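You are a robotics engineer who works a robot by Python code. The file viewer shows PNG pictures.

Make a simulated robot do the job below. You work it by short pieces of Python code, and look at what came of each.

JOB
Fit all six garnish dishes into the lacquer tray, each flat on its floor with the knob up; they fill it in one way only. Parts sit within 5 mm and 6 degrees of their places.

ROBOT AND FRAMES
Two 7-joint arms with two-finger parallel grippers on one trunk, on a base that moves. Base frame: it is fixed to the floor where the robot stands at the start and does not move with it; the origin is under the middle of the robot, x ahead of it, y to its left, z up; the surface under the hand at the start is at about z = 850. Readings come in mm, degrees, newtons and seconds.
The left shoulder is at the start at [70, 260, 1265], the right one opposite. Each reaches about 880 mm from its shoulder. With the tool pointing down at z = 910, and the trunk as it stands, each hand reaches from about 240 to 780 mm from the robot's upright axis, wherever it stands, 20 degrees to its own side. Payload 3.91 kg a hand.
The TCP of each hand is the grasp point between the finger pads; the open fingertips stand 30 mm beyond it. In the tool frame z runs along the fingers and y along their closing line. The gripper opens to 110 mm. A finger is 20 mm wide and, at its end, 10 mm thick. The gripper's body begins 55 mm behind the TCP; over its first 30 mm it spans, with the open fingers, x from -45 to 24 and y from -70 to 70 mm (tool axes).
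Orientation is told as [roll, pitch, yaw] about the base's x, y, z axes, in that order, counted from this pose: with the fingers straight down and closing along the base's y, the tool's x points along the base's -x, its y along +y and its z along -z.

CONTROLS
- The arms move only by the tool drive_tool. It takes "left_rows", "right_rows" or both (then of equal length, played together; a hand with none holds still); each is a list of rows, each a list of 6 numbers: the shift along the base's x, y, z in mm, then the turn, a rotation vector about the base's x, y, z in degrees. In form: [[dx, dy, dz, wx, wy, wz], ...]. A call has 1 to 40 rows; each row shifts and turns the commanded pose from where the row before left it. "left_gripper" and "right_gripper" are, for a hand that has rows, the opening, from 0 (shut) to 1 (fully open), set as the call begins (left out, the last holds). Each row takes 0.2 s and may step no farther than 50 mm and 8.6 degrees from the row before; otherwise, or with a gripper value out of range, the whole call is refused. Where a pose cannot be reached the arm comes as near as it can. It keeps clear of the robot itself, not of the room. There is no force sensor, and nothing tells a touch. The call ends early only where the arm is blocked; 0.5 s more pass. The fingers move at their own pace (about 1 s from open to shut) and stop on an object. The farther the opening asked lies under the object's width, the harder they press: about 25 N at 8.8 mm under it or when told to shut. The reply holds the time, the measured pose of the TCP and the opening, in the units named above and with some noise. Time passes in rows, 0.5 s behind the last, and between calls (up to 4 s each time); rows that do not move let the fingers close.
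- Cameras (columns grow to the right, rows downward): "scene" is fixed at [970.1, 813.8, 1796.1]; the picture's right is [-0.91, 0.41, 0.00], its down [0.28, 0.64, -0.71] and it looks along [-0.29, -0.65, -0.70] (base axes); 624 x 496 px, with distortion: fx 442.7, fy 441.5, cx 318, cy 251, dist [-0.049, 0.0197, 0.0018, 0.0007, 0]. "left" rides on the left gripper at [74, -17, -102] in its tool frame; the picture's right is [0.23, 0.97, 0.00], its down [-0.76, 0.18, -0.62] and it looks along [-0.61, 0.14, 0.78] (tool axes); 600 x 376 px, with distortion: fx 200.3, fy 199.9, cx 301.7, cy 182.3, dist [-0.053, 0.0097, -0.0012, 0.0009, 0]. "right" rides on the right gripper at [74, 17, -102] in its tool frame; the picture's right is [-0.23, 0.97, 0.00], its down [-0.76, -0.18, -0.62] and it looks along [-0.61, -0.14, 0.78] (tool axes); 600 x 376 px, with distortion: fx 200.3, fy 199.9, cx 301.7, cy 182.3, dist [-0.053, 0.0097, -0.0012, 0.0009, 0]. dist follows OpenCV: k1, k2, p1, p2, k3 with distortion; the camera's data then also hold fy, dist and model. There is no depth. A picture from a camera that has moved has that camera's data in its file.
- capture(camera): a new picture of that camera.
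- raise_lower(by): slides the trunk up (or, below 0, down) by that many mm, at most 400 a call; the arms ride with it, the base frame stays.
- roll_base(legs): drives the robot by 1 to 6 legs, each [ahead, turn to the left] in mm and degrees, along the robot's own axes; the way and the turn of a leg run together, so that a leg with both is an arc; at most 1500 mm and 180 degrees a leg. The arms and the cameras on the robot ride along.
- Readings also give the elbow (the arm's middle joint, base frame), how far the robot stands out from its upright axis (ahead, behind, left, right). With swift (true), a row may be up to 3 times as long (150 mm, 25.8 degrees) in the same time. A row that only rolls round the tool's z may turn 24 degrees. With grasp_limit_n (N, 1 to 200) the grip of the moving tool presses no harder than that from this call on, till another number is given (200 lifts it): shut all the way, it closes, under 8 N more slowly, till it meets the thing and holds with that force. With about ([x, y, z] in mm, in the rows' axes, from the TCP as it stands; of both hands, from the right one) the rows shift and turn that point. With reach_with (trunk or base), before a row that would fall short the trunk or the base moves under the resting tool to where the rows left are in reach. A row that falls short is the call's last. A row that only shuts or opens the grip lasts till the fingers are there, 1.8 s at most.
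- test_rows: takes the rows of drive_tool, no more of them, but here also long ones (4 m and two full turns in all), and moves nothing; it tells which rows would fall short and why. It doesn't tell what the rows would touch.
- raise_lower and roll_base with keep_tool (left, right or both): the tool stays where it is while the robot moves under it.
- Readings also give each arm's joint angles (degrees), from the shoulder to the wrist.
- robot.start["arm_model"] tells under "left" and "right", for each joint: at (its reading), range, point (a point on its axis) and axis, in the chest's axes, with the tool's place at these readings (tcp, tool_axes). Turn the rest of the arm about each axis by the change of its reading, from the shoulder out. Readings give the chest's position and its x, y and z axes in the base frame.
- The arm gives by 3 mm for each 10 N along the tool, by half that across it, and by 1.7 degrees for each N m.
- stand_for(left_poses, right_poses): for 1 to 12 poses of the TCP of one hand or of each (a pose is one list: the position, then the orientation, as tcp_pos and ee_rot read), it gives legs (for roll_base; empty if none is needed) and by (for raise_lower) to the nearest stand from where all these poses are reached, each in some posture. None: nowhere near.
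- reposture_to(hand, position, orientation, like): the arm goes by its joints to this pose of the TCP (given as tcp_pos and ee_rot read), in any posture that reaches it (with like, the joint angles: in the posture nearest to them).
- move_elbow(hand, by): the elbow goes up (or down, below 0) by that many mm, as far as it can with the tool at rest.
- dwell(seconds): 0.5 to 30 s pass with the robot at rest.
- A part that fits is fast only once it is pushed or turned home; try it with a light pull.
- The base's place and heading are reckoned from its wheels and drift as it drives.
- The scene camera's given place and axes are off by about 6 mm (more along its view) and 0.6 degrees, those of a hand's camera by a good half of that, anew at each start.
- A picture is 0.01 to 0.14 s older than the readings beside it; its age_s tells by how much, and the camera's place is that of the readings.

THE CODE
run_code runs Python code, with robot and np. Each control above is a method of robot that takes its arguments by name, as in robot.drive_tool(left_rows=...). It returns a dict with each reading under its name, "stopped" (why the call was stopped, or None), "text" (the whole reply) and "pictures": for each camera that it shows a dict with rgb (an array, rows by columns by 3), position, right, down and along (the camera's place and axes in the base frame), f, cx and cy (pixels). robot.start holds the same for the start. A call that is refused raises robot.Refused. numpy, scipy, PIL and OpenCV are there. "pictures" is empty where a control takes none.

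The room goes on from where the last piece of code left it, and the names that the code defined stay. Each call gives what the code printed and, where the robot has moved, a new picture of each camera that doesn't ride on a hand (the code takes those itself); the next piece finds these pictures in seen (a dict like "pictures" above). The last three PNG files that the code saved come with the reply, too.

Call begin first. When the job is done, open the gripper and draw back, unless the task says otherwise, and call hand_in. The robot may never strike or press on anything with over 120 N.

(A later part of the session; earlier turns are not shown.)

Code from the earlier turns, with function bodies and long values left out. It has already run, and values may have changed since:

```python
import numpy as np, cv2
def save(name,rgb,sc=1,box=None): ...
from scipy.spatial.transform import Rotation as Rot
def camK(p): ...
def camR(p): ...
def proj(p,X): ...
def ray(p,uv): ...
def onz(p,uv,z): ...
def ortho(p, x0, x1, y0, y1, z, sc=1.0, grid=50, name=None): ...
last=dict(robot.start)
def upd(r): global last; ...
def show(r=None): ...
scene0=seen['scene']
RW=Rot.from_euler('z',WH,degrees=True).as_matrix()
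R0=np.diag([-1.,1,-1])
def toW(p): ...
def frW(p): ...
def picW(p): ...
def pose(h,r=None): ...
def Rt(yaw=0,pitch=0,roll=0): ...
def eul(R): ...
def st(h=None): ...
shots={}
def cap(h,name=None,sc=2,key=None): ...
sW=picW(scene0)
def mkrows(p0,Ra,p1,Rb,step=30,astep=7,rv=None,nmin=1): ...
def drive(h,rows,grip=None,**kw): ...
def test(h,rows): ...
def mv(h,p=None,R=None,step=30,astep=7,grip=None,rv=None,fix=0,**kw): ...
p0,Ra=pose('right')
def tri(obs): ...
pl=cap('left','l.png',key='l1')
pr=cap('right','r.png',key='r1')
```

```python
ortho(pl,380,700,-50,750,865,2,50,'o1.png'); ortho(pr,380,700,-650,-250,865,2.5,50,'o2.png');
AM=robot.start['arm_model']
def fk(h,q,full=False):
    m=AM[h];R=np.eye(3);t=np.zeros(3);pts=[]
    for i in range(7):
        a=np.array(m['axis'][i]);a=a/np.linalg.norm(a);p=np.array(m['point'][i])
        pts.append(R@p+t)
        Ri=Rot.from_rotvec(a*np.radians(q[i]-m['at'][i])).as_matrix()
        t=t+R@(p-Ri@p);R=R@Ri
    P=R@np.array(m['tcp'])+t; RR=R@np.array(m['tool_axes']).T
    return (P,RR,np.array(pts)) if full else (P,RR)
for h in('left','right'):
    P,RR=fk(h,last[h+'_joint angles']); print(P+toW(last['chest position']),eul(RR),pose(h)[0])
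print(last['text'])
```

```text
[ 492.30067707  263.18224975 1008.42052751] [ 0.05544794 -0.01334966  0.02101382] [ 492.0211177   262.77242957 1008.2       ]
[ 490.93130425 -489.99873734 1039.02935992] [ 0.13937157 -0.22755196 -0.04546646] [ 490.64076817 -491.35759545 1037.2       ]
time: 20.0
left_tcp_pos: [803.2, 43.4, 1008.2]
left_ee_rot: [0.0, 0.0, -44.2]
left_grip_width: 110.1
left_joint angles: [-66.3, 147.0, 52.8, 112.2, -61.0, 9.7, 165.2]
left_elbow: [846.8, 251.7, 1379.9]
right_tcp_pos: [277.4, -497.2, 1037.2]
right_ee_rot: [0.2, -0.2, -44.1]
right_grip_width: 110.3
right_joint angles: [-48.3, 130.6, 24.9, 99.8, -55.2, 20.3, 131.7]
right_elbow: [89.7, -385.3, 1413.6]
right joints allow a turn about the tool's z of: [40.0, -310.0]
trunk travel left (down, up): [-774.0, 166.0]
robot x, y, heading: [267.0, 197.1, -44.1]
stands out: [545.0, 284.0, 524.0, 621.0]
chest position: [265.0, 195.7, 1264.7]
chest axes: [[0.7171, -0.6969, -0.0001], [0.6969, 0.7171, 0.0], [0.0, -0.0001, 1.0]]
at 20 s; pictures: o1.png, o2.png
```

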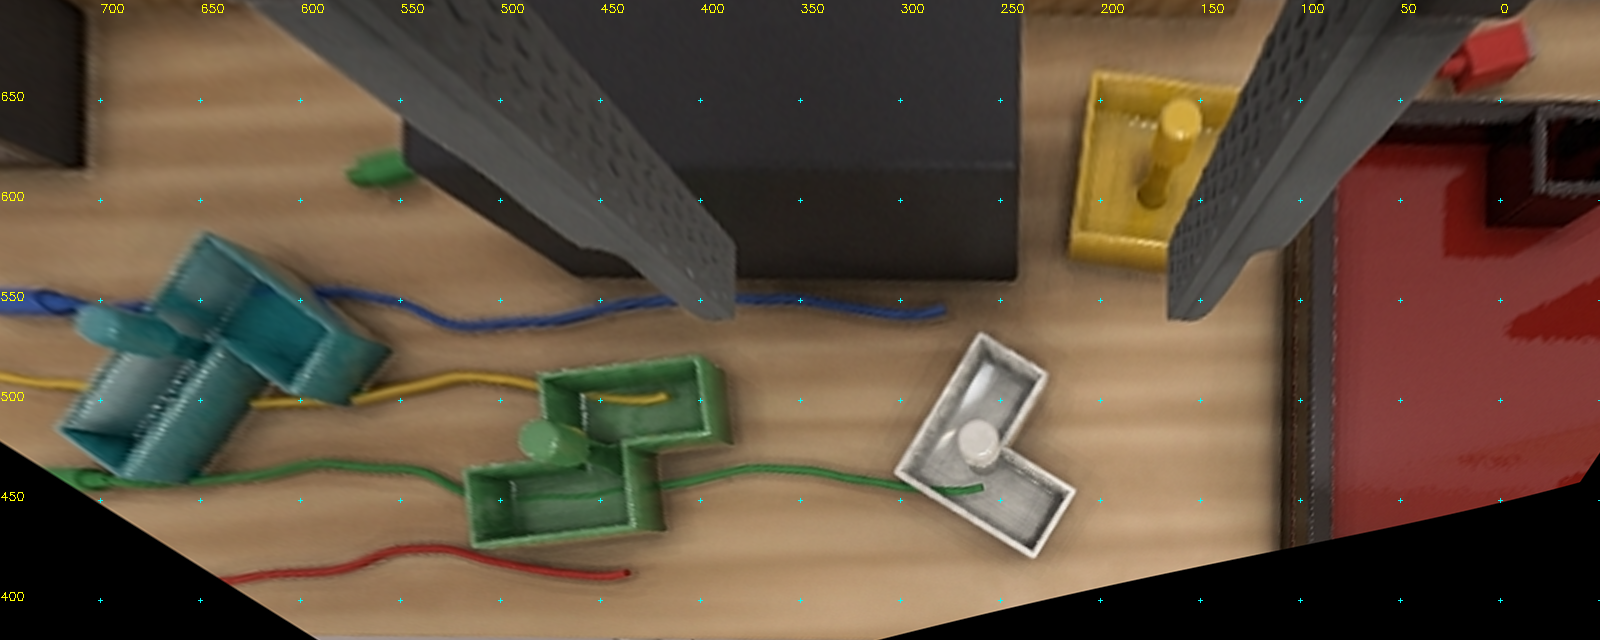

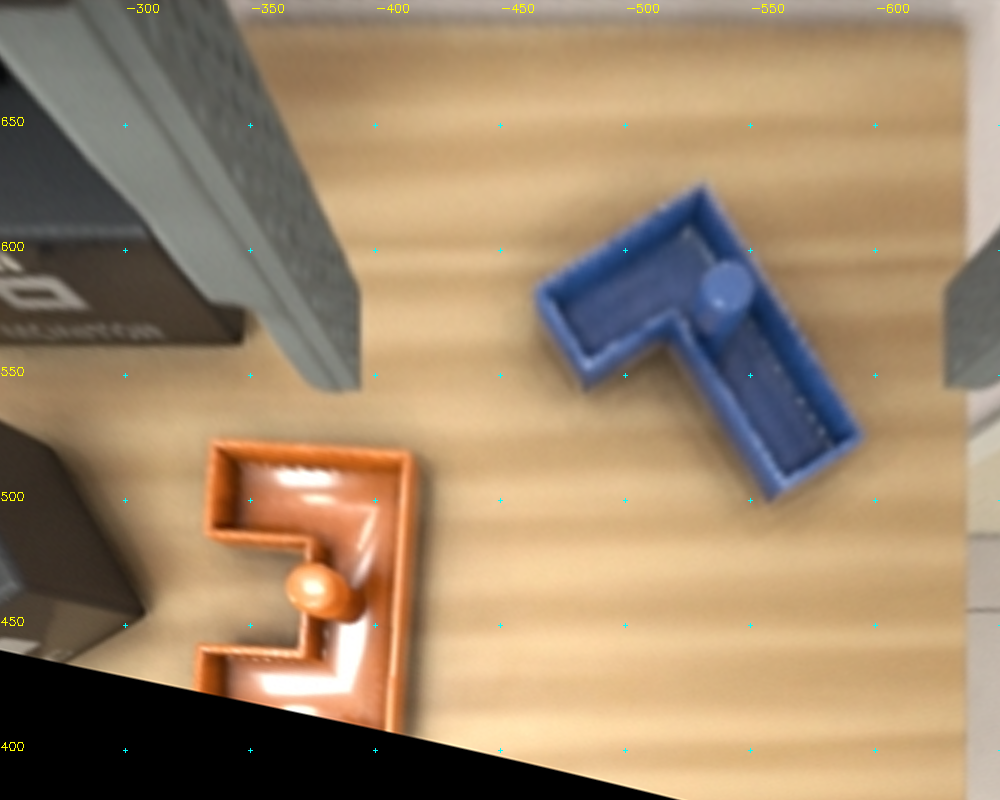

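```python
# cells as (x,y) in work frame: x ahead(up), y left
def cells(txt):
    rows=txt.split('/'); return [(-i,-j) for i,r_ in enumerate(rows) for j,c in enumerate(r_) if c=='X']
SH=dict(yellow=cells('XX/XX'),white=cells('XX/X.'),green=cells('.XX/XX.'),teal=cells('XX/X./X.'),blue=cells('XX/.X/.X'),orange=cells('XX/.X/XX'))
def rotc(c,k):
    for _ in range(k): c=[(-y,x) for x,y in c]
    return c
def solve(block):
    free={(x,y) for x in range(-2,3) for y in range(-2,3)}-{block}
    sols=[]
    def rec(free,rem,acc):
        if not rem: sols.append(dict(acc));return
        t=min(free)
        for n in rem:
            seen_=set()
            for k in range(4):
                c=rotc(SH[n],k);m=min(c);off=(t[0]-m[0],t[1]-m[1])
                cc=frozenset((x+off[0],y+off[1]) for x,y in c)
                if cc in seen_: continue
                seen_.add(cc)
                if cc<=free: rec(free-cc,[q for q in rem if q!=n],acc+[(n,(k,off,cc))])
    rec(free,list(SH),[]);return sols
for b in [(2,0),(2,-1),(2,1)]:
    so=solve(b);print(b,len(so))
    for s_ in so[:3]:
        for x in range(2,-3,-1): print(' '.join(next((n[0].upper() for n in s_ if (x,y) in s_[n][2]),'#') for y in range(2,-3,-1)))
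        print({n:v[:2] for n,v in s_.items()})
from scipy.optimize import least_squares
def ik(h,p,R,q0,cz,wc=0.02):
    rg=np.array(AM[h]['range']);mid=rg.mean(1);half=(rg[:,1]-rg[:,0])/2
    def f(q):
        P,RR=fk(h,q);P=P+[0,0,cz]
        c=((q-mid)/half)**3*10*wc*np.array([1,1,1,1,1,1,0.3])
        return np.r_[P-p,Rot.from_matrix(RR@R.T).as_rotvec(degrees=True)*3,c]
    s_=least_squares(f,np.clip(q0,rg[:,0]+.1,rg[:,1]-.1),bounds=(rg[:,0],rg[:,1]),max_nfev=60)
    return s_.x,np.linalg.norm(s_.fun[:6]),np.minimum(s_.x-rg[:,0],rg[:,1]-s_.x)
rng=np.random.default_rng(0)
import time;t0=time.time()
for cz in(1100,1265,1420):
  for p in([530,0,890],[530,630,890]):
    out=[]
    for i in range(8):
        rg=np.array(AM['left']['range']);q0=rng.uniform(rg[:,0],rg[:,1])
        q,e,mg=ik('left',np.array(p),Rt(0),q0,cz,0.2)
        if e<1 and not any(np.abs(q-o).max()<8 for o in out): out.append(q);print(cz,p,q.round(),mg[:6].min().round(),(fk('left',q,True)[2][3]+[0,0,cz]).round())
print(time.time()-t0)
```

```text
(2, 0) 1
W W # Y Y
G W B Y Y
G G B O O
T G B B O
T T T O O
{'orange': (0, (0, -1)), 'teal': (1, (-2, 2)), 'blue': (2, (-1, -1)), 'green': (1, (-1, 2)), 'yellow': (0, (2, -1)), 'white': (3, (2, 1))}
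(2, -1) 9
W W O # O
G W O O O
G G B B B
T G B Y Y
T T T Y Y
{'yellow': (0, (-1, -1)), 'teal': (1, (-2, 2)), 'blue': (1, (-1, 0)), 'green': (1, (-1, 2)), 'orange': (3, (2, -2)), 'white': (3, (2, 1))}
Y Y O # O
Y Y O O O
B G T T T
B G G W T
B B G W W
{'white': (1, (-2, -1)), 'green': (1, (-2, 1)), 'blue': (2, (-2, 1)), 'teal': (3, (0, -2)), 'orange': (3, (2, -2)), 'yellow': (0, (2, 2))}
Y Y O # O
Y Y O O O
B G W W T
B G G W T
B B G T T
{'teal': (2, (-2, -2)), 'green': (1, (-2, 1)), 'blue': (2, (-2, 1)), 'white': (3, (0, -1)), 'orange': (3, (2, -2)), 'yellow': (0, (2, 2))}
(2, 1) 4
O # O Y Y
O O O Y Y
B G T T T
B G G W T
B B G W W
{'white': (1, (-2, -1)), 'green': (1, (-2, 1)), 'blue': (2, (-2, 1)), 'teal': (3, (0, -2)), 'yellow': (0, (2, -1)), 'orange': (3, (2, 0))}
O # O Y Y
O O O Y Y
B G W W T
B G G W T
B B G T T
{'teal': (2, (-2, -2)), 'green': (1, (-2, 1)), 'blue': (2, (-2, 1)), 'white': (3, (0, -1)), 'yellow': (0, (2, -1)), 'orange': (3, (2, 0))}
O # O Y Y
O O O Y Y
T T G B B
T W G G B
T W W G B
{'blue': (0, (0, -1)), 'green': (1, (-2, 0)), 'white': (1, (-2, 1)), 'teal': (0, (0, 2)), 'yellow': (0, (2, -1)), 'orange': (3, (2, 0))}
1100 [530, 0, 890] [ 104.   -2. -102.   80.  -80.   16.  172.] 4.0 [ 438.  218. 1184.]
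1100 [530, 0, 890] [ 121.   -8. -132.   88.  -44.   32. -172.] 15.0 [ 400.  182. 1271.]
1100 [530, 630, 890] [ 108.   22.  114.   59.   72.   30. -172.] 12.0 [ 398.  426. 1195.]
1100 [530, 630, 890] [ 115.   53. -136.   57.  -77.   26.   91.] 7.0 [ 303.  548. 1184.]
1100 [530, 630, 890] [-54. 135.  10.  68. -47.  42. 111.] 12.0 [ 307.  524. 1236.]
1100 [530, 630, 890] [117.  24. 130.  67.  48.  41. 172.] 17.0 [ 379.  434. 1235.]
1265 [530, 0, 890] [  90.   -5. -116.   74.  -65.    7.  170.] 18.0 [ 444.  199. 1250.]
1265 [530, 0, 890] [ 102.  -14. -143.   80.  -36.   20. -172.] 4.0 [ 430.  152. 1318.]
1265 [530, 630, 890] [  85.   53. -115.   47.  -67.   17.   88.] 17.0 [ 319.  545. 1233.]
1265 [530, 630, 890] [  88.   25.  122.   48.   65.   18. -167.] 19.0 [ 401.  443. 1237.]
1265 [530, 630, 890] [  37.   26.   29.   64.    1. -108.  -40.] 7.0 [ 293.  440. 1015.]
1420 [530, 0, 890] [ 38. -11. -27.  46. -58. -80.  86.] 12.0 [ 319.  176. 1146.]
1420 [530, 0, 890] [ 63.  -9. -96.  40. -68. -16. 137.] 14.0 [ 395.  168. 1248.]
1420 [530, 630, 890] [  64.   36. -143.   19.  -28.   45.  113.] 4.0 [ 343.  466. 1257.]
1420 [530, 630, 890] [ 39.  27.  29.  30.  -3. -76. -36.] 28.0 [ 300.  448. 1183.]
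8.319681882858276
at 20 s; pictures: none, as the robot has not moved
```

```python
SOL=solve((2,0))[0]
for cz in (1265,1330):
  for h,pts,q0 in [('left',[[530,0,905],[450,70,905],[610,-70,905],[610,175,905],[470,260,905],[470,440,905],[530,630,905],[470,260,1000],[450,70,1000],[400,450,1150]],[90,10,-116,74,-65,7,120]),
                 ('right',[[530,0,905],[490,-90,905],[455,-385,905],[560,-540,905],[455,-385,1130],[490,-90,1130],[400,-500,1150]],[90,10,-116,74,-65,7,120])]:
    for p in pts:
        q,e,mg=ik(h,np.array(p),Rt(-45 if h=='left' else 45),np.array(q0),cz,0.2)
        print(cz,h,p,q.round(),round(e,1),mg[:6].min().round(),(fk(h,q,True)[2][3]+[0,0,cz]).round())
```

```text
1265 left [530, 0, 905] [  92.   -5. -117.   76.  -64.    9.  127.] 0.0 18.0 [ 445.  199. 1266.]
1265 left [450, 70, 905] [  95.    7. -118.  105.  -62.   -2.  141.] 0.0 22.0 [ 449.  277. 1282.]
1265 left [610, -70, 905] [  91.  -23. -136.   40.  -53.   33.  120.] 10.3 0.0 [ 410.   92. 1248.]
1265 left [610, 175, 905] [  92.   13. -118.   69.  -64.   11.  104.] 0.0 20.0 [ 445.  319. 1264.]
1265 left [470, 260, 905] [  95.   35. -119.  110.  -64.   -5.  118.] 0.0 20.0 [ 395.  455. 1276.]
1265 left [470, 440, 905] [  93.   58. -116.  101.  -67.   -3.   87.] 0.0 17.0 [ 295.  566. 1264.]
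1265 left [530, 630, 905] [  88.   54. -116.   49.  -68.   17.   44.] 0.0 16.0 [ 317.  548. 1244.]
1265 left [470, 260, 1000] [ 110.   35. -122.  117.  -65.    6.  123.] 0.0 19.0 [ 380.  457. 1361.]
1265 left [450, 70, 1000] [ 109.    7. -117.  111.  -61.    9.  147.] 0.0 23.0 [ 433.  281. 1373.]
1265 left [400, 450, 1150] [ 149.   60. -139.  121.  -82.   24.   95.] 0.0 2.0 [ 196.  579. 1428.]
1265 right [530, 0, 905] [  92.   -5. -117.   76.  -64.    9.  127.] 0.0 18.0 [ 445. -199. 1266.]
1265 right [490, -90, 905] [  94.    9. -118.   98.  -62.    1.  133.] 0.0 22.0 [ 448. -294. 1279.]
1265 right [455, -385, 905] [  94.   54. -117.  109.  -67.   -5.   99.] 0.0 17.0 [ 317. -548. 1267.]
1265 right [560, -540, 905] [  90.   50. -116.   62.  -67.   12.   60.] 0.0 17.0 [ 337. -530. 1253.]
1265 right [455, -385, 1130] [ 135.   50. -131.  116.  -74.   23.  104.] 0.0 10.0 [ 269. -533. 1438.]
1265 right [490, -90, 1130] [ 125.   10. -117.  105.  -62.   28.  138.] 0.0 22.0 [ 387. -301. 1470.]
1265 right [400, -500, 1150] [ 153.   63. -146.  114.  -84.   24.   84.] 0.0 0.0 [ 176. -590. 1421.]
1330 left [530, 0, 905] [  82.   -6. -114.   67.  -65.    2.  120.] 0.0 17.0 [ 439.  194. 1268.]
1330 left [450, 70, 905] [  85.    7. -117.   97.  -63.   -9.  135.] 0.0 21.0 [ 446.  277. 1281.]
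1330 left [610, -70, 905] [  83.  -23. -139.   36.  -48.   30.  120.] 17.7 0.0 [ 405.   93. 1266.]
1330 left [610, 175, 905] [  83.   12. -114.   60.  -64.    6.   97.] 0.0 20.0 [ 442.  308. 1270.]
1330 left [470, 260, 905] [  84.   35. -115.  103.  -63.  -11.  112.] 0.0 21.0 [ 394.  452. 1281.]
1330 left [470, 440, 905] [  80.   56. -108.   94.  -64.   -7.   82.] 0.0 20.0 [ 299.  558. 1278.]
1330 left [530, 630, 905] [  77.   49. -111.   38.  -63.   18.   40.] 0.0 21.0 [ 331.  526. 1258.]
1330 left [470, 260, 1000] [ 100.   35. -120.  113.  -64.   -2.  120.] 0.0 20.0 [ 393.  456. 1369.]
1330 left [450, 70, 1000] [  99.    7. -118.  107.  -62.    1.  144.] 0.0 22.0 [ 446.  278. 1376.]
1330 left [400, 450, 1150] [ 136.   65. -134.  122.  -80.   15.   97.] 0.0 4.0 [ 212.  593. 1446.]
1330 right [530, 0, 905] [  82.   -6. -114.   67.  -65.    2.  120.] 0.0 17.0 [ 438. -194. 1268.]
1330 right [490, -90, 905] [  85.    9. -116.   90.  -63.   -5.  126.] 0.0 21.0 [ 445. -292. 1280.]
1330 right [455, -385, 905] [  81.   52. -111.  102.  -64.  -11.   93.] 0.0 20.0 [ 319. -542. 1278.]
1330 right [560, -540, 905] [  79.   47. -109.   53.  -64.   10.   55.] 0.0 20.0 [ 344. -515. 1267.]
1330 right [455, -385, 1130] [ 125.   52. -128.  117.  -72.   14.  105.] 0.0 12.0 [ 288. -544. 1457.]
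1330 right [490, -90, 1130] [ 117.   10. -117.  106.  -62.   19.  139.] 0.0 22.0 [ 413. -300. 1487.]
1330 right [400, -500, 1150] [ 139.   69. -137.  115.  -84.   14.   85.] 0.0 0.0 [ 188. -606. 1432.]
at 20 s; pictures: none, as the robot has not moved
```

```python
def repost(h,p,R,like):
    Rb=RW@R@R0
    return upd(robot.reposture_to(hand=h,position=[float(x) for x in frW(p)],orientation=[float(x) for x in Rot.from_matrix(Rb).as_euler('xyz',degrees=True)],like=[float(x) for x in like]))
mv('left',[400,420,1100],Rt(-20)); st('left')
q,e,mg=ik('left',np.array([400,420,1090]),Rt(-45),np.array([120,55,-125,118,-70,10,100]),1265,0.2);print(q,e,mg)
# what a straight joint path would do
qa=np.array(last['left_joint angles'])
for t in np.linspace(0,1,11):
    P,RR,pts=fk('left',qa+(q-qa)*t,True);print((P+[0,0,1265]).round(),(pts[3]+[0,0,1265]).round())
```

```text
left p [ 401.4  420.  1098.8] rpy [ -0.2  -0.3 -19.7] grip 110.1 q [-36.8, 122.0, 37.4, 125.6, -71.3, 18.0, 128.7] elb [ 216.  568. 1421.] stopped None
[ 135.03220528   61.22640377 -131.66383001  125.95253867  -77.68071434
   15.78470014  103.79775045] 0.024565675486197484 [34.96779472 84.22640377 15.33616999 18.04746133  6.31928566 99.21529986
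 68.20224955]
[ 401.  422. 1100.] [ 219.  571. 1424.]
[ 373.  477. 1108.] [ 156.  596. 1420.]
[ 345.  504. 1097.] [ 106.  615. 1394.]
[ 328.  505. 1073.] [  78.  629. 1353.]
[ 326.  486. 1047.] [  74.  637. 1309.]
[ 336.  453. 1028.] [  93.  639. 1273.]
[ 351.  417. 1019.] [ 128.  635. 1255.]
[ 367.  390. 1022.] [ 169.  627. 1259.]
[ 382.  378. 1034.] [ 206.  614. 1286.]
[ 393.  388. 1056.] [ 228.  598. 1334.]
[ 400.  420. 1090.] [ 228.  581. 1394.]
at 23 s; pictures: scene
```

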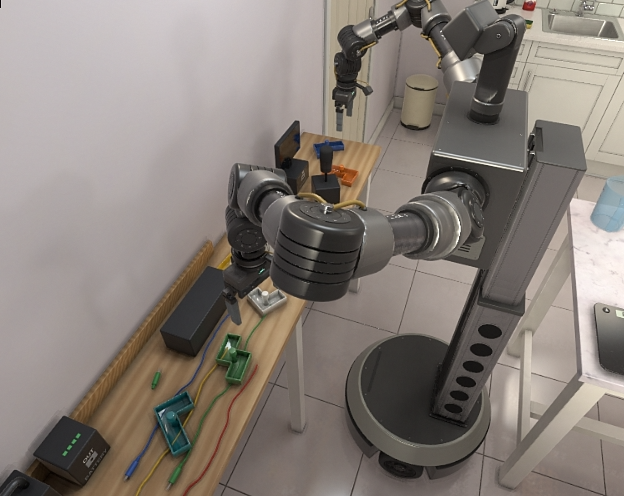

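```python
r=repost('left',[410,420,1090],Rt(-45),q); st('left')
mv('right',[430,-560,1130],Rt(20)); st('right')
q,e,mg=ik('right',np.array([430,-560,1120]),Rt(45),np.array([120,55,-125,118,-70,10,100]),1265,0.2);print(q,e,mg)
qa=np.array(last['right_joint angles'])
for t in np.linspace(0,1,11):
    P,RR,pts=fk('right',qa+(q-qa)*t,True);print((P+[0,0,1265]).round(),(pts[3]+[0,0,1265]).round())
```

```text
left p [ 409.5  420.6 1090.1] rpy [ -0.1  -0.1 -45. ] grip 110.1 q [134.5, 60.5, -132.1, 123.5, -77.2, 16.1, 102.1] elb [ 232.  578. 1395.] stopped None
right p [ 428.9 -557.6 1133.8] rpy [ 0.4 -0.2 19.9] grip 110.3 q [-24.4, 125.8, 11.7, 101.1, -66.0, 28.4, 98.9] elb [ 191. -566. 1459.] stopped None
[ 144.66446655   64.74636213 -144.99124847   98.00699312  -84.
   19.74338029   68.75904717] 0.03489952483790261 [2.53355334e+01 8.22536379e+01 2.00875153e+00 4.59930069e+01
 1.42108547e-14 9.52566197e+01 1.03240953e+02]
[ 431. -555. 1133.] [ 191. -563. 1459.]
[ 379. -612. 1136.] [ 125. -590. 1445.]
[ 336. -637. 1110.] [  75. -611. 1410.]
[ 313. -635. 1070.] [  50. -627. 1363.]
[ 314. -612. 1030.] [  49. -636. 1316.]
[ 333. -578. 1002.] [  70. -640. 1279.]
[ 360. -544.  991.] [ 106. -638. 1261.]
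[ 388. -520.  998.] [ 146. -632. 1266.]
[ 413. -513. 1023.] [ 180. -622. 1294.]
[ 429. -527. 1063.] [ 198. -610. 1339.]
[ 430. -560. 1120.] [ 193. -595. 1395.]
at 31 s; pictures: scene
```

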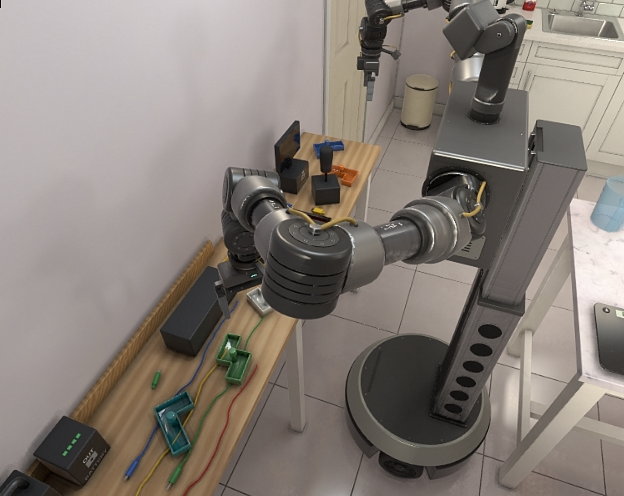

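```python
q,e,mg=ik('right',np.array([470,-520,1100]),Rt(45),np.array([120,55,-125,118,-70,10,100]),1265,0.2);print(q,e,mg)
r=repost('right',[470,-520,1100],Rt(45),q); st('right')
r=upd(robot.roll_base(legs=[[55,0]])); print(r['text']); st()
pl=cap('left','l.png');pr=cap('right','r.png')
```

```text
[ 133.69697298   59.33511173 -137.8921312    96.83646658  -79.06050724
   19.48819684   75.3810517 ] 0.024961035472950352 [36.30302702 82.33511173  9.1078688  47.16353342  4.93949276 95.51180316
 96.6189483 ]
right p [ 470.5 -519.5 1098.3] rpy [-0.1  0.  45. ] grip 110.3 q [135.0, 58.3, -140.2, 97.2, -77.3, 20.3, 76.1] elb [ 237. -573. 1397.] stopped None
time: 37.9
left_tcp_pos: [891.6, 176.9, 1090.1]
left_ee_rot: [-0.2, -0.1, -89.0]
left_grip_width: 110.1
left_joint angles: [134.8, 60.4, -132.1, 123.4, -77.3, 16.3, 102.0]
left_elbow: [874.1, 412.3, 1395.2]
right_tcp_pos: [281.9, -540.3, 1100.4]
right_ee_rot: [-0.1, 0.0, 1.0]
right_grip_width: 110.3
right_joint angles: [134.9, 58.2, -140.2, 97.2, -77.3, 20.4, 76.1]
right_elbow: [78.2, -418.2, 1399.2]
trunk travel left (down, up): [-774.0, 166.0]
robot x, y, heading: [303.1, 158.7, -44.4]
stands out: [529.0, 284.0, 658.0, 652.0]
chest position: [302.8, 160.1, 1264.5]
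chest axes: [[0.7175, -0.6966, 0.0006], [0.6966, 0.7175, 0.0001], [-0.0005, 0.0003, 1.0]]
left p [ 462.6  420.2 1090.1] rpy [ -0.2  -0.1 -44.9] grip 110.1 q [134.8, 60.4, -132.1, 123.4, -77.3, 16.3, 102.0] elb [ 286.  577. 1395.] stopped None
right p [ 523.9 -519.2 1100.4] rpy [-0.1  0.  45.1] grip 110.3 q [134.9, 58.2, -140.2, 97.2, -77.3, 20.4, 76.1] elb [ 293. -573. 1399.] stopped None
at 38 s; pictures: scene, l.png, r.png
```

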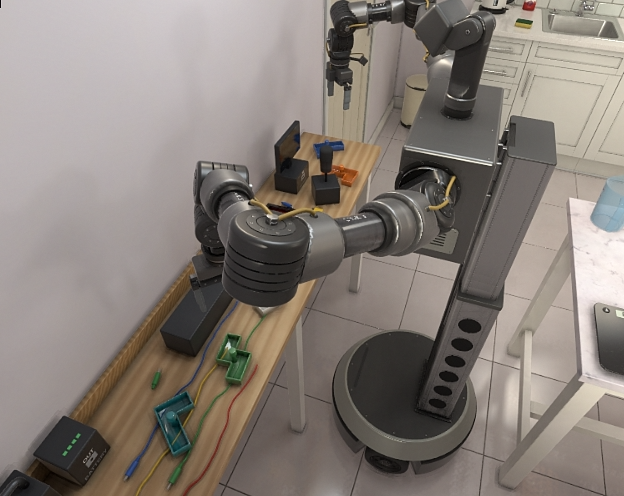

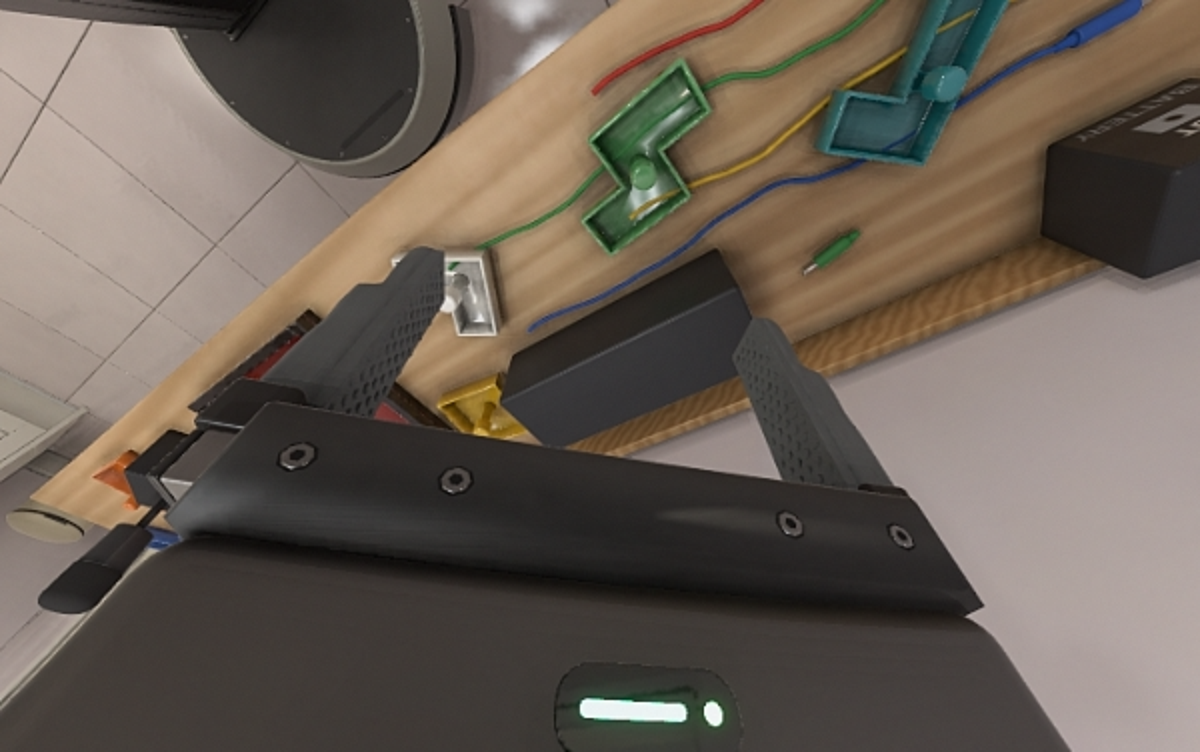

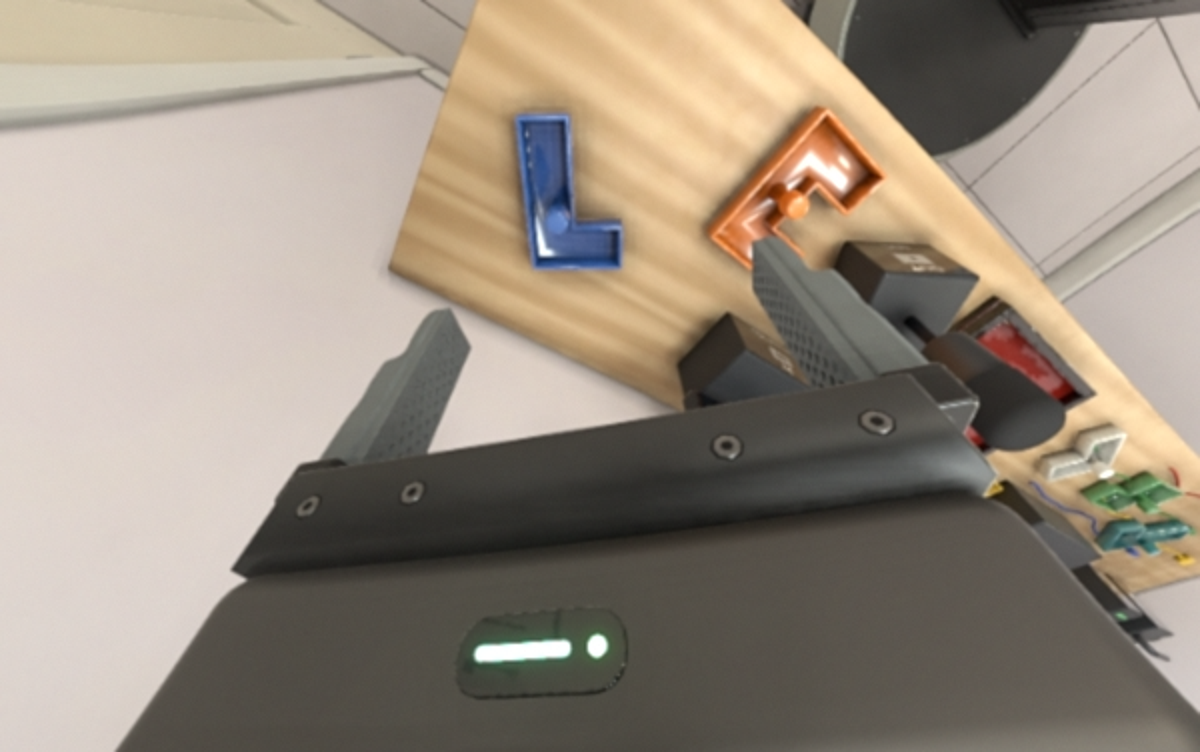

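```python
def settle(): return upd(robot.dwell(seconds=0.5))
yawc={'left':-45.,'right':45.}
def go(h,p,yaw=None,pitch=0,roll=0,**kw):
    # yaw is unwrapped, so that the wrist turns the meant way
    p0,Ra=pose(h); cur=eul(Ra)[2]; cur=cur+360*np.round((yawc[h]-cur)/360)
    if yaw is None: yaw=yawc[h]
    Rb=Rot.from_euler('z',yaw,degrees=True).as_matrix()@Rt(0,pitch,roll)
    if p is None: p=p0
    p=np.asarray(p,float)
    step=kw.pop('step',30);astep=kw.pop('astep',8);fix=kw.pop('fix',0);grip=kw.pop('grip',None)
    e0=eul(Rot.from_euler('z',-cur,degrees=True).as_matrix()@Ra)
    n=int(max(1,np.ceil(np.linalg.norm(p-p0)/step),np.ceil(np.linalg.norm([yaw-cur,pitch-e0[1],roll-e0[0]])/astep)))
    rows=[];Rp=Ra
    for i in range(1,n+1):
        t=i/n
        Ri=Rot.from_euler('z',cur+(yaw-cur)*t,degrees=True).as_matrix()@Rt(0,e0[1]+(pitch-e0[1])*t,e0[0]+(roll-e0[0])*t)
        rows.append(list(np.r_[RW@(p-p0)/n,RW@Rot.from_matrix(Ri@Rp.T).as_rotvec(degrees=True)]));Rp=Ri
    r=drive(h,rows,grip,**kw)
    if r['stopped']:
        c=eul(pose(h)[1])[2]; yawc[h]=c+360*np.round(((cur+yaw)/2-c)/360); raise RuntimeError('stopped')
    yawc[h]=yaw
    for i in range(fix):
        p0,Ra=pose(h)
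        if np.linalg.norm(p0-p)<0.35 and Rot.from_matrix(Rb@Ra.T).magnitude()<np.radians(0.2): break
        r=drive(h,mkrows(p0,Ra,p,Rb,step,astep))
        if r['stopped']: raise RuntimeError('stopped')
    return r
def montage(ps,name,cols=3,sc=1):
    ims=[p['rgb'] if isinstance(p,dict) else p for p in ps]
    H=max(i.shape[0] for i in ims);Wd=max(i.shape[1] for i in ims)
    rows=int(np.ceil(len(ims)/cols));M=np.zeros((rows*H,cols*Wd,3),np.uint8)
    for k,i in enumerate(ims): M[k//cols*H:k//cols*H+i.shape[0],k%cols*Wd:k%cols*Wd+i.shape[1]]=i
    save(name,M,sc)
LV=[]
for p,yaw in [([475,265,1040],-45),([475,265,960],0),([470,260,960],-60),([470,260,960],-120),([470,260,960],-180),([470,260,960],-240),([470,260,960],-300),([440,230,1040],-200),([480,300,1030],-110)]:
    go('left',p,yaw);settle();LV.append(cap('left'));st('left')
montage(LV,'m.png')
```

```text
left p [ 474.4  263.8 1040. ] rpy [ -0.2  -0.1 -44.9] grip 110.1 q [119.5, 37.9, -124.5, 129.6, -63.7, 8.3, 131.7] elb [ 404.  469. 1403.] stopped None
left p [475.5 268.1 960.1] rpy [ 0.2  0.2 -0.1] grip 110.1 q [102.3, 39.5, -118.0, 125.1, -68.4, -3.3, 172.5] elb [ 429.  480. 1317.] stopped None
left p [470.1 257.4 959.8] rpy [  0.3   0.1 -59.7] grip 110.1 q [101.6, 38.4, -116.8, 126.6, -69.1, -4.2, 115.5] elb [ 432.  470. 1312.] stopped None
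left p [470.8 260.6 959.7] rpy [-5.000e-01 -1.000e-01 -1.203e+02] grip 110.1 q [101.9, 38.6, -118.2, 126.0, -67.9, -3.8, 54.1] elb [ 435.  473. 1317.] stopped None
left p [470.7 260.1 960.4] rpy [ 0.000e+00 -1.000e-01  1.799e+02] grip 110.1 q [102.9, 38.1, -120.1, 126.2, -66.3, -4.3, -5.4] elb [ 435.  471. 1322.] stopped None
left p [469.5 259.7 958.9] rpy [3.0e-01 1.0e-01 1.2e+02] grip 110.1 q [103.2, 38.0, -120.9, 126.3, -65.4, -4.4, -65.5] elb [ 437.  470. 1326.] stopped None
left p [467.9 262.5 961.7] rpy [ 0.  -0.2 59.8] grip 110.1 q [104.9, 37.6, -122.6, 127.1, -64.4, -4.2, -124.9] elb [ 435.  468. 1332.] stopped None
left p [ 439.9  229.4 1037.9] rpy [-2.000e-01  1.000e-01  1.603e+02] grip 110.1 q [114.8, 34.0, -116.6, 136.8, -67.2, 5.3, -10.5] elb [ 428.  446. 1393.] stopped None
left p [ 481.8  299.3 1029. ] rpy [ 1.000e-01 -1.000e-01 -1.103e+02] grip 110.1 q [115.1, 44.4, -121.1, 126.9, -69.1, 6.5, 58.6] elb [ 390.  505. 1375.] stopped None
at 63 s; pictures: scene, m.png
```

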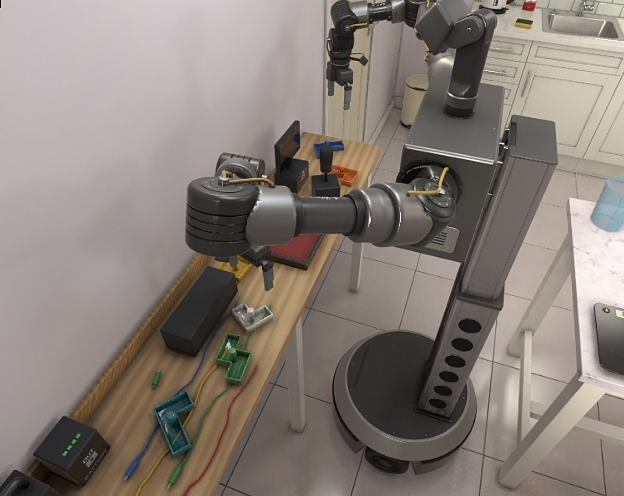

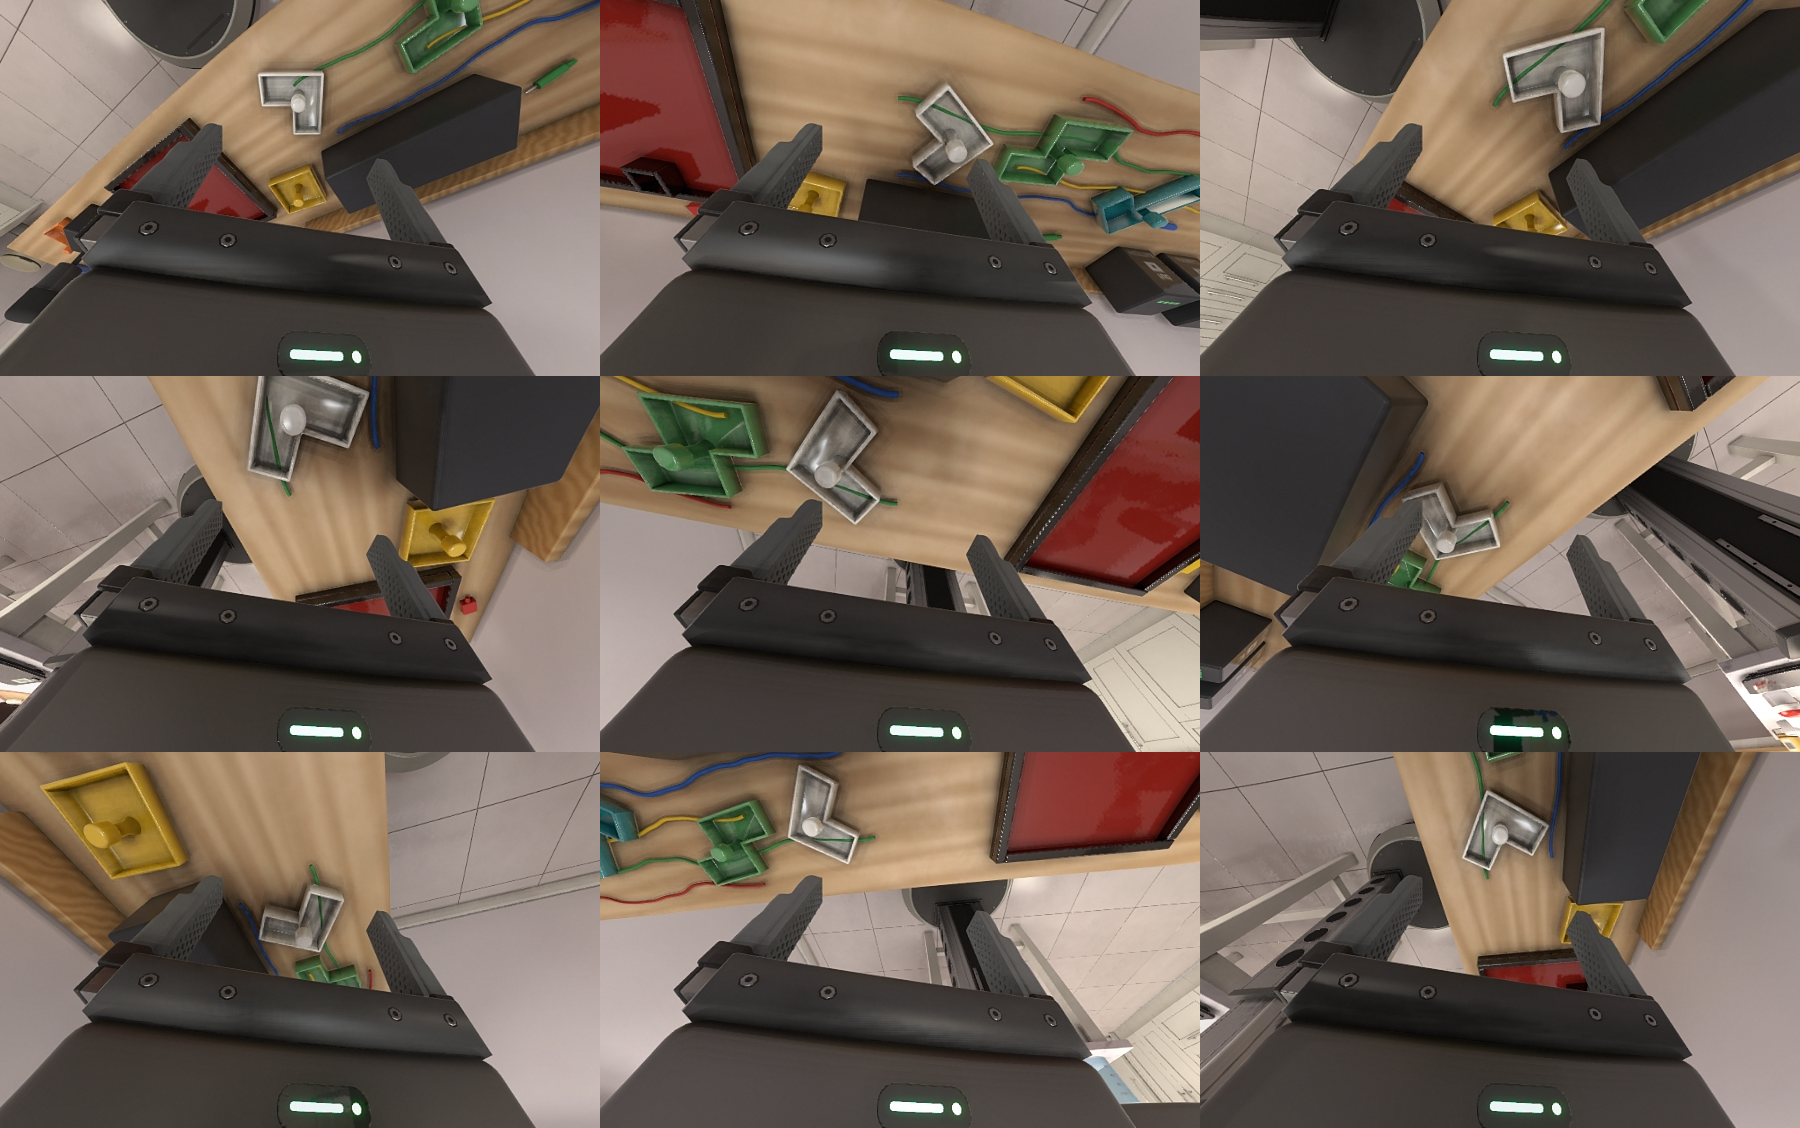

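```python
print('knob top',tri([(LV[1],(356,153)),(LV[2],(371,83)),(LV[3],(292,43)),(LV[4],(226,99)),(LV[5],(246,167)),(LV[7],(212,74)),(LV[8],(299,81))]))
print('corner',tri([(LV[1],(393,144)),(LV[2],(404,28)),(LV[4],(186,91)),(LV[7],(188,87)),(LV[8],(286,36))]))
ims=[ortho(p,390,570,190,400,868,2.5,50) for p in [LV[0],LV[1],LV[2],LV[4],LV[7],LV[8]]]
montage(ims,'m.png',3)
a=scene0['rgb'];b=seen['scene']['rgb']
montage([a[230:460,130:330],b[230:460,130:330]],'m2.png',2,3)
```

```text
knob top (array([484.34999761, 326.5062895 , 891.68184788]), [array([ 2.6, -1.4]), array([ 1.7, -0.2]), array([0.9, 0.2]), array([ 2.3, -1.1]), array([0.9, 0.9]), array([0.6, 1.7]), array([2.5, 0.7])])
corner (array([475.10059664, 368.62906948, 874.04166871]), [array([ 2.3, -0.2]), array([ 0.6, -1.8]), array([0.8, 1.6]), array([ 0.7, -1.2]), array([1.9, 0.8])])
at 63 s; pictures: m.png, m2.png
```

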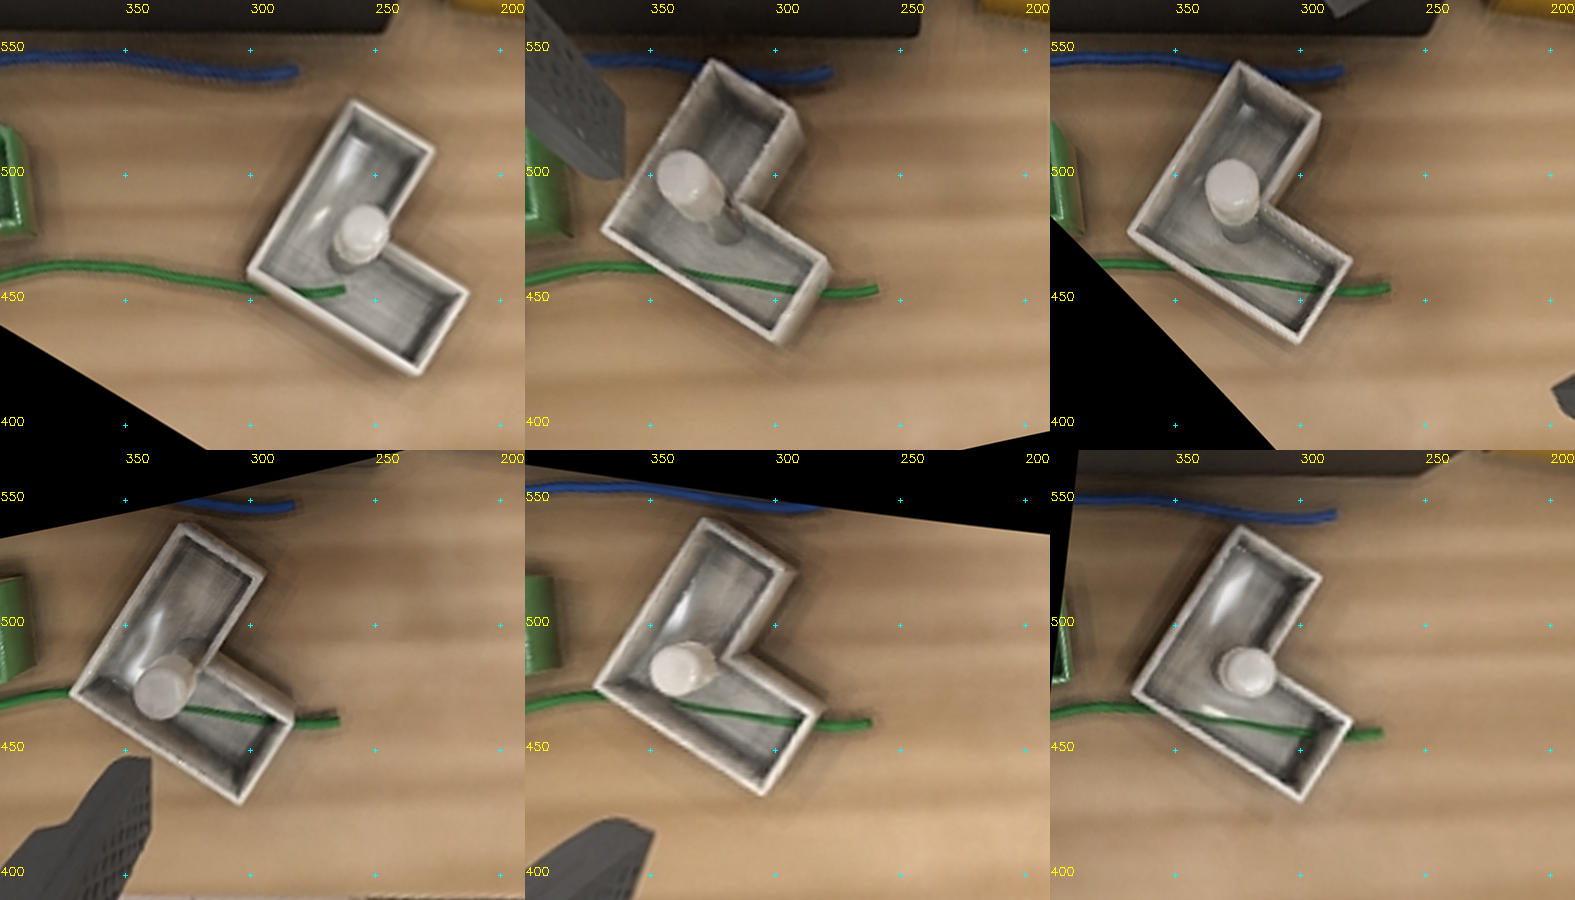

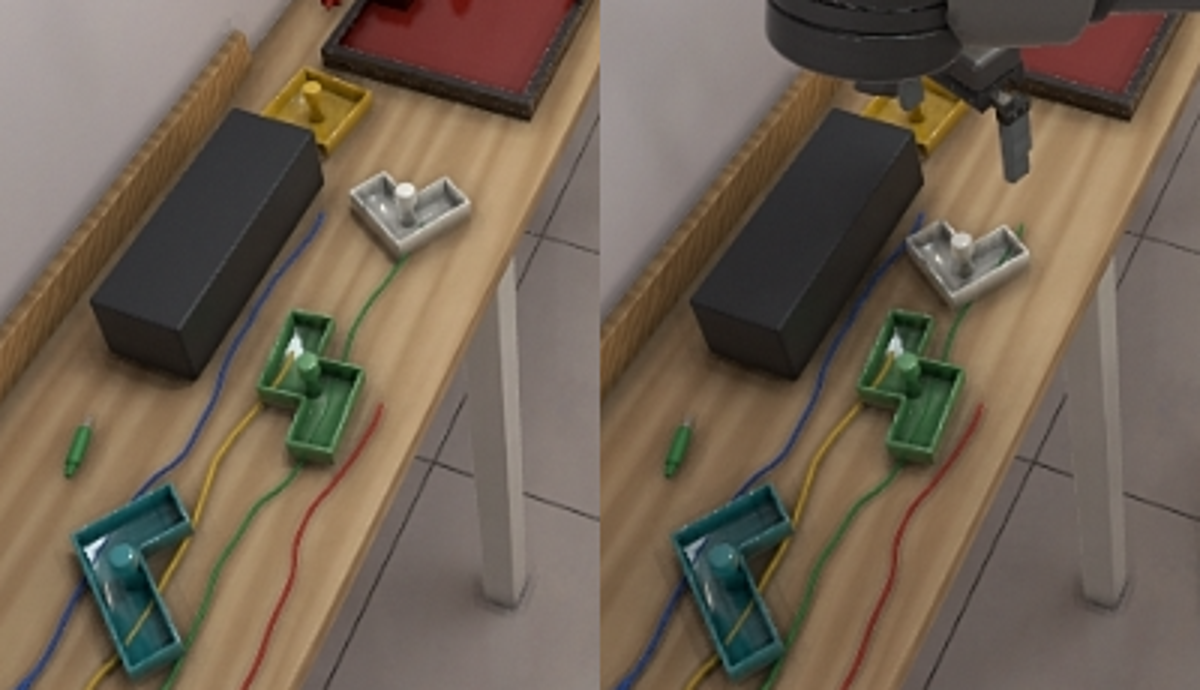

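```python
TV=[]
for p,yaw in [([520,30,1030],-110),([530,-10,1030],-180),([530,0,1020],-260),([520,0,1020],-90),([500,0,1020],-35),([570,-10,970],-30),([590,150,980],-40),([470,-10,960],-110),([490,0,960],-190)]:
    go('left',p,yaw);settle();TV.append(cap('left'));st('left')
montage(TV,'m.png')
```

```text
left p [ 519.8   27.1 1031.6] rpy [   0.     0.  -109.8] grip 110.1 q [108.6, 3.1, -111.2, 103.3, -66.3, 13.6, 79.9] elb [ 487.  251. 1382.] stopped None
left p [ 529.9   -6.4 1028.7] rpy [-1.000e-01 -3.000e-01 -1.797e+02] grip 110.1 q [112.7, -4.1, -118.2, 97.2, -57.7, 19.1, 11.3] elb [ 476.  201. 1400.] stopped None
left p [ 530.4   -1.3 1020.3] rpy [ 0.4  0.4 99.6] grip 110.1 q [117.0, -6.1, -127.1, 99.3, -46.3, 20.7, -65.7] elb [ 464.  193. 1423.] stopped None
left p [ 517.     1.2 1020.9] rpy [ -0.2   0.  -89.8] grip 110.1 q [105.6, -0.5, -109.2, 99.4, -68.3, 12.5, 99.8] elb [ 489.  225. 1365.] stopped None
left p [ 4.9950e+02 -7.0000e-01  1.0193e+03] rpy [  0.1  -0.1 -35.1] grip 110.1 q [104.1, -0.2, -106.1, 102.6, -71.1, 10.2, 157.6] elb [ 490.  228. 1353.] stopped None
left p [571.   -9.7 970.6] rpy [ -0.1   0.2 -30.1] grip 110.1 q [98.4, -4.0, -111.8, 81.9, -69.0, 11.5, 146.3] elb [ 495.  202. 1313.] stopped None
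left p [589.4 147.  981.4] rpy [ -0.2  -0.3 -39.8] grip 110.1 q [102.8, 17.4, -116.9, 96.1, -65.5, 9.7, 128.2] elb [ 486.  346. 1337.] stopped None
left p [469.4  -8.4 957.8] rpy [ 1.000e-01  4.000e-01 -1.101e+02] grip 110.1 q [102.9, -5.3, -117.2, 105.8, -59.8, 4.9, 89.4] elb [ 493.  195. 1341.] stopped None
left p [4.917e+02 8.000e-01 9.607e+02] rpy [  0.   -0.2 170.1] grip 110.1 q [108.7, -6.7, -126.2, 104.1, -48.8, 9.7, 8.4] elb [ 482.  187. 1375.] stopped None
at 89 s; pictures: scene, m.png
```

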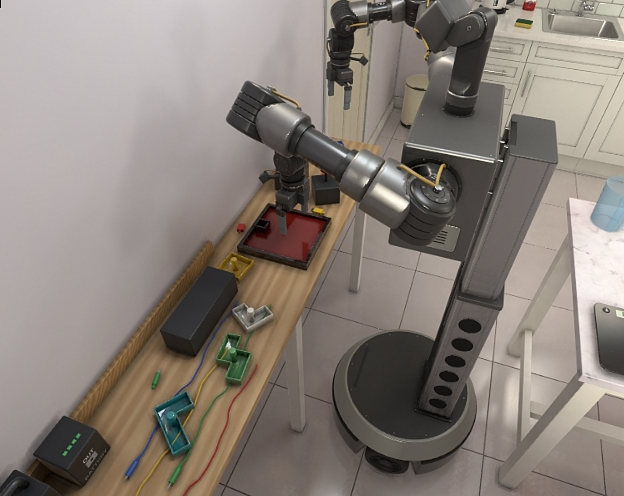

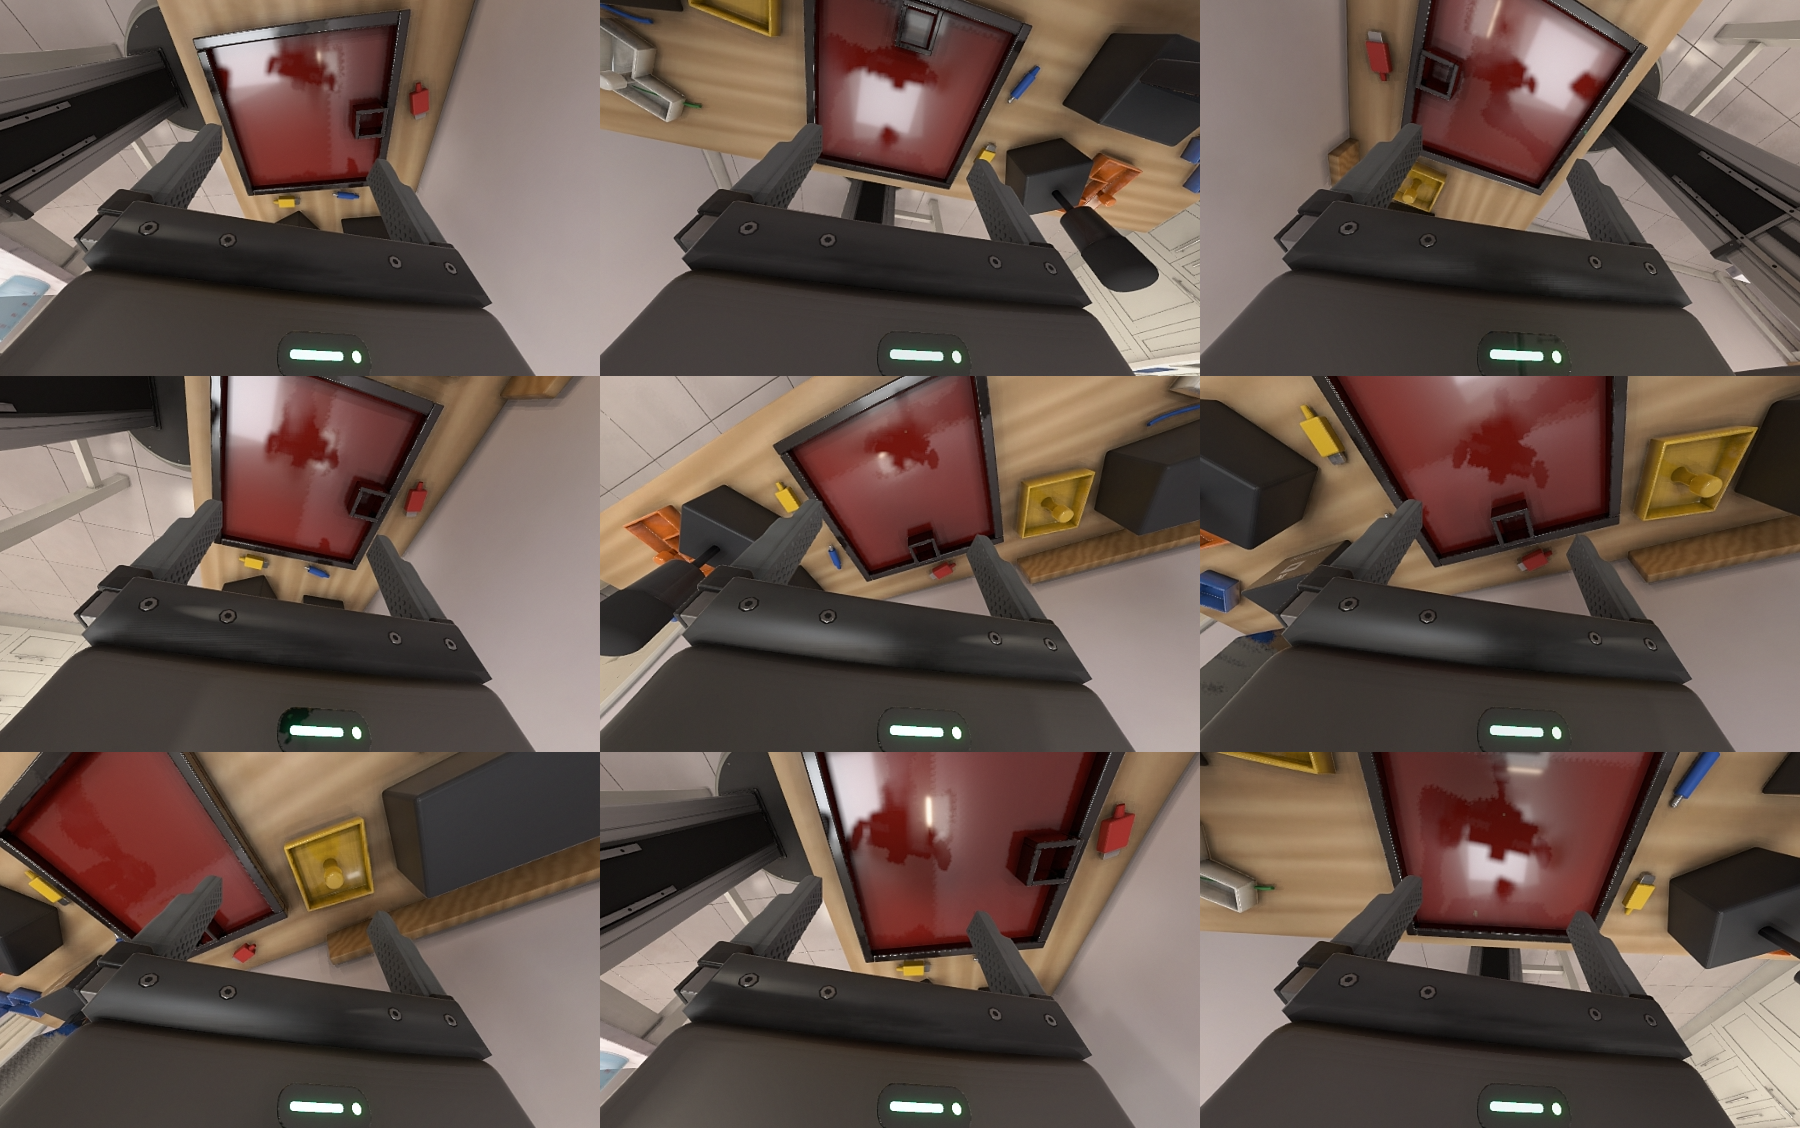

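```python
from matplotlib.path import Path as _P
```

```text
Traceback (most recent call last):
  File "code20", line 2, in <module>
    from matplotlib.path import Path as _P
ModuleNotFoundError: No module named 'matplotlib'
at 89 s; pictures: none, as the robot has not moved
```

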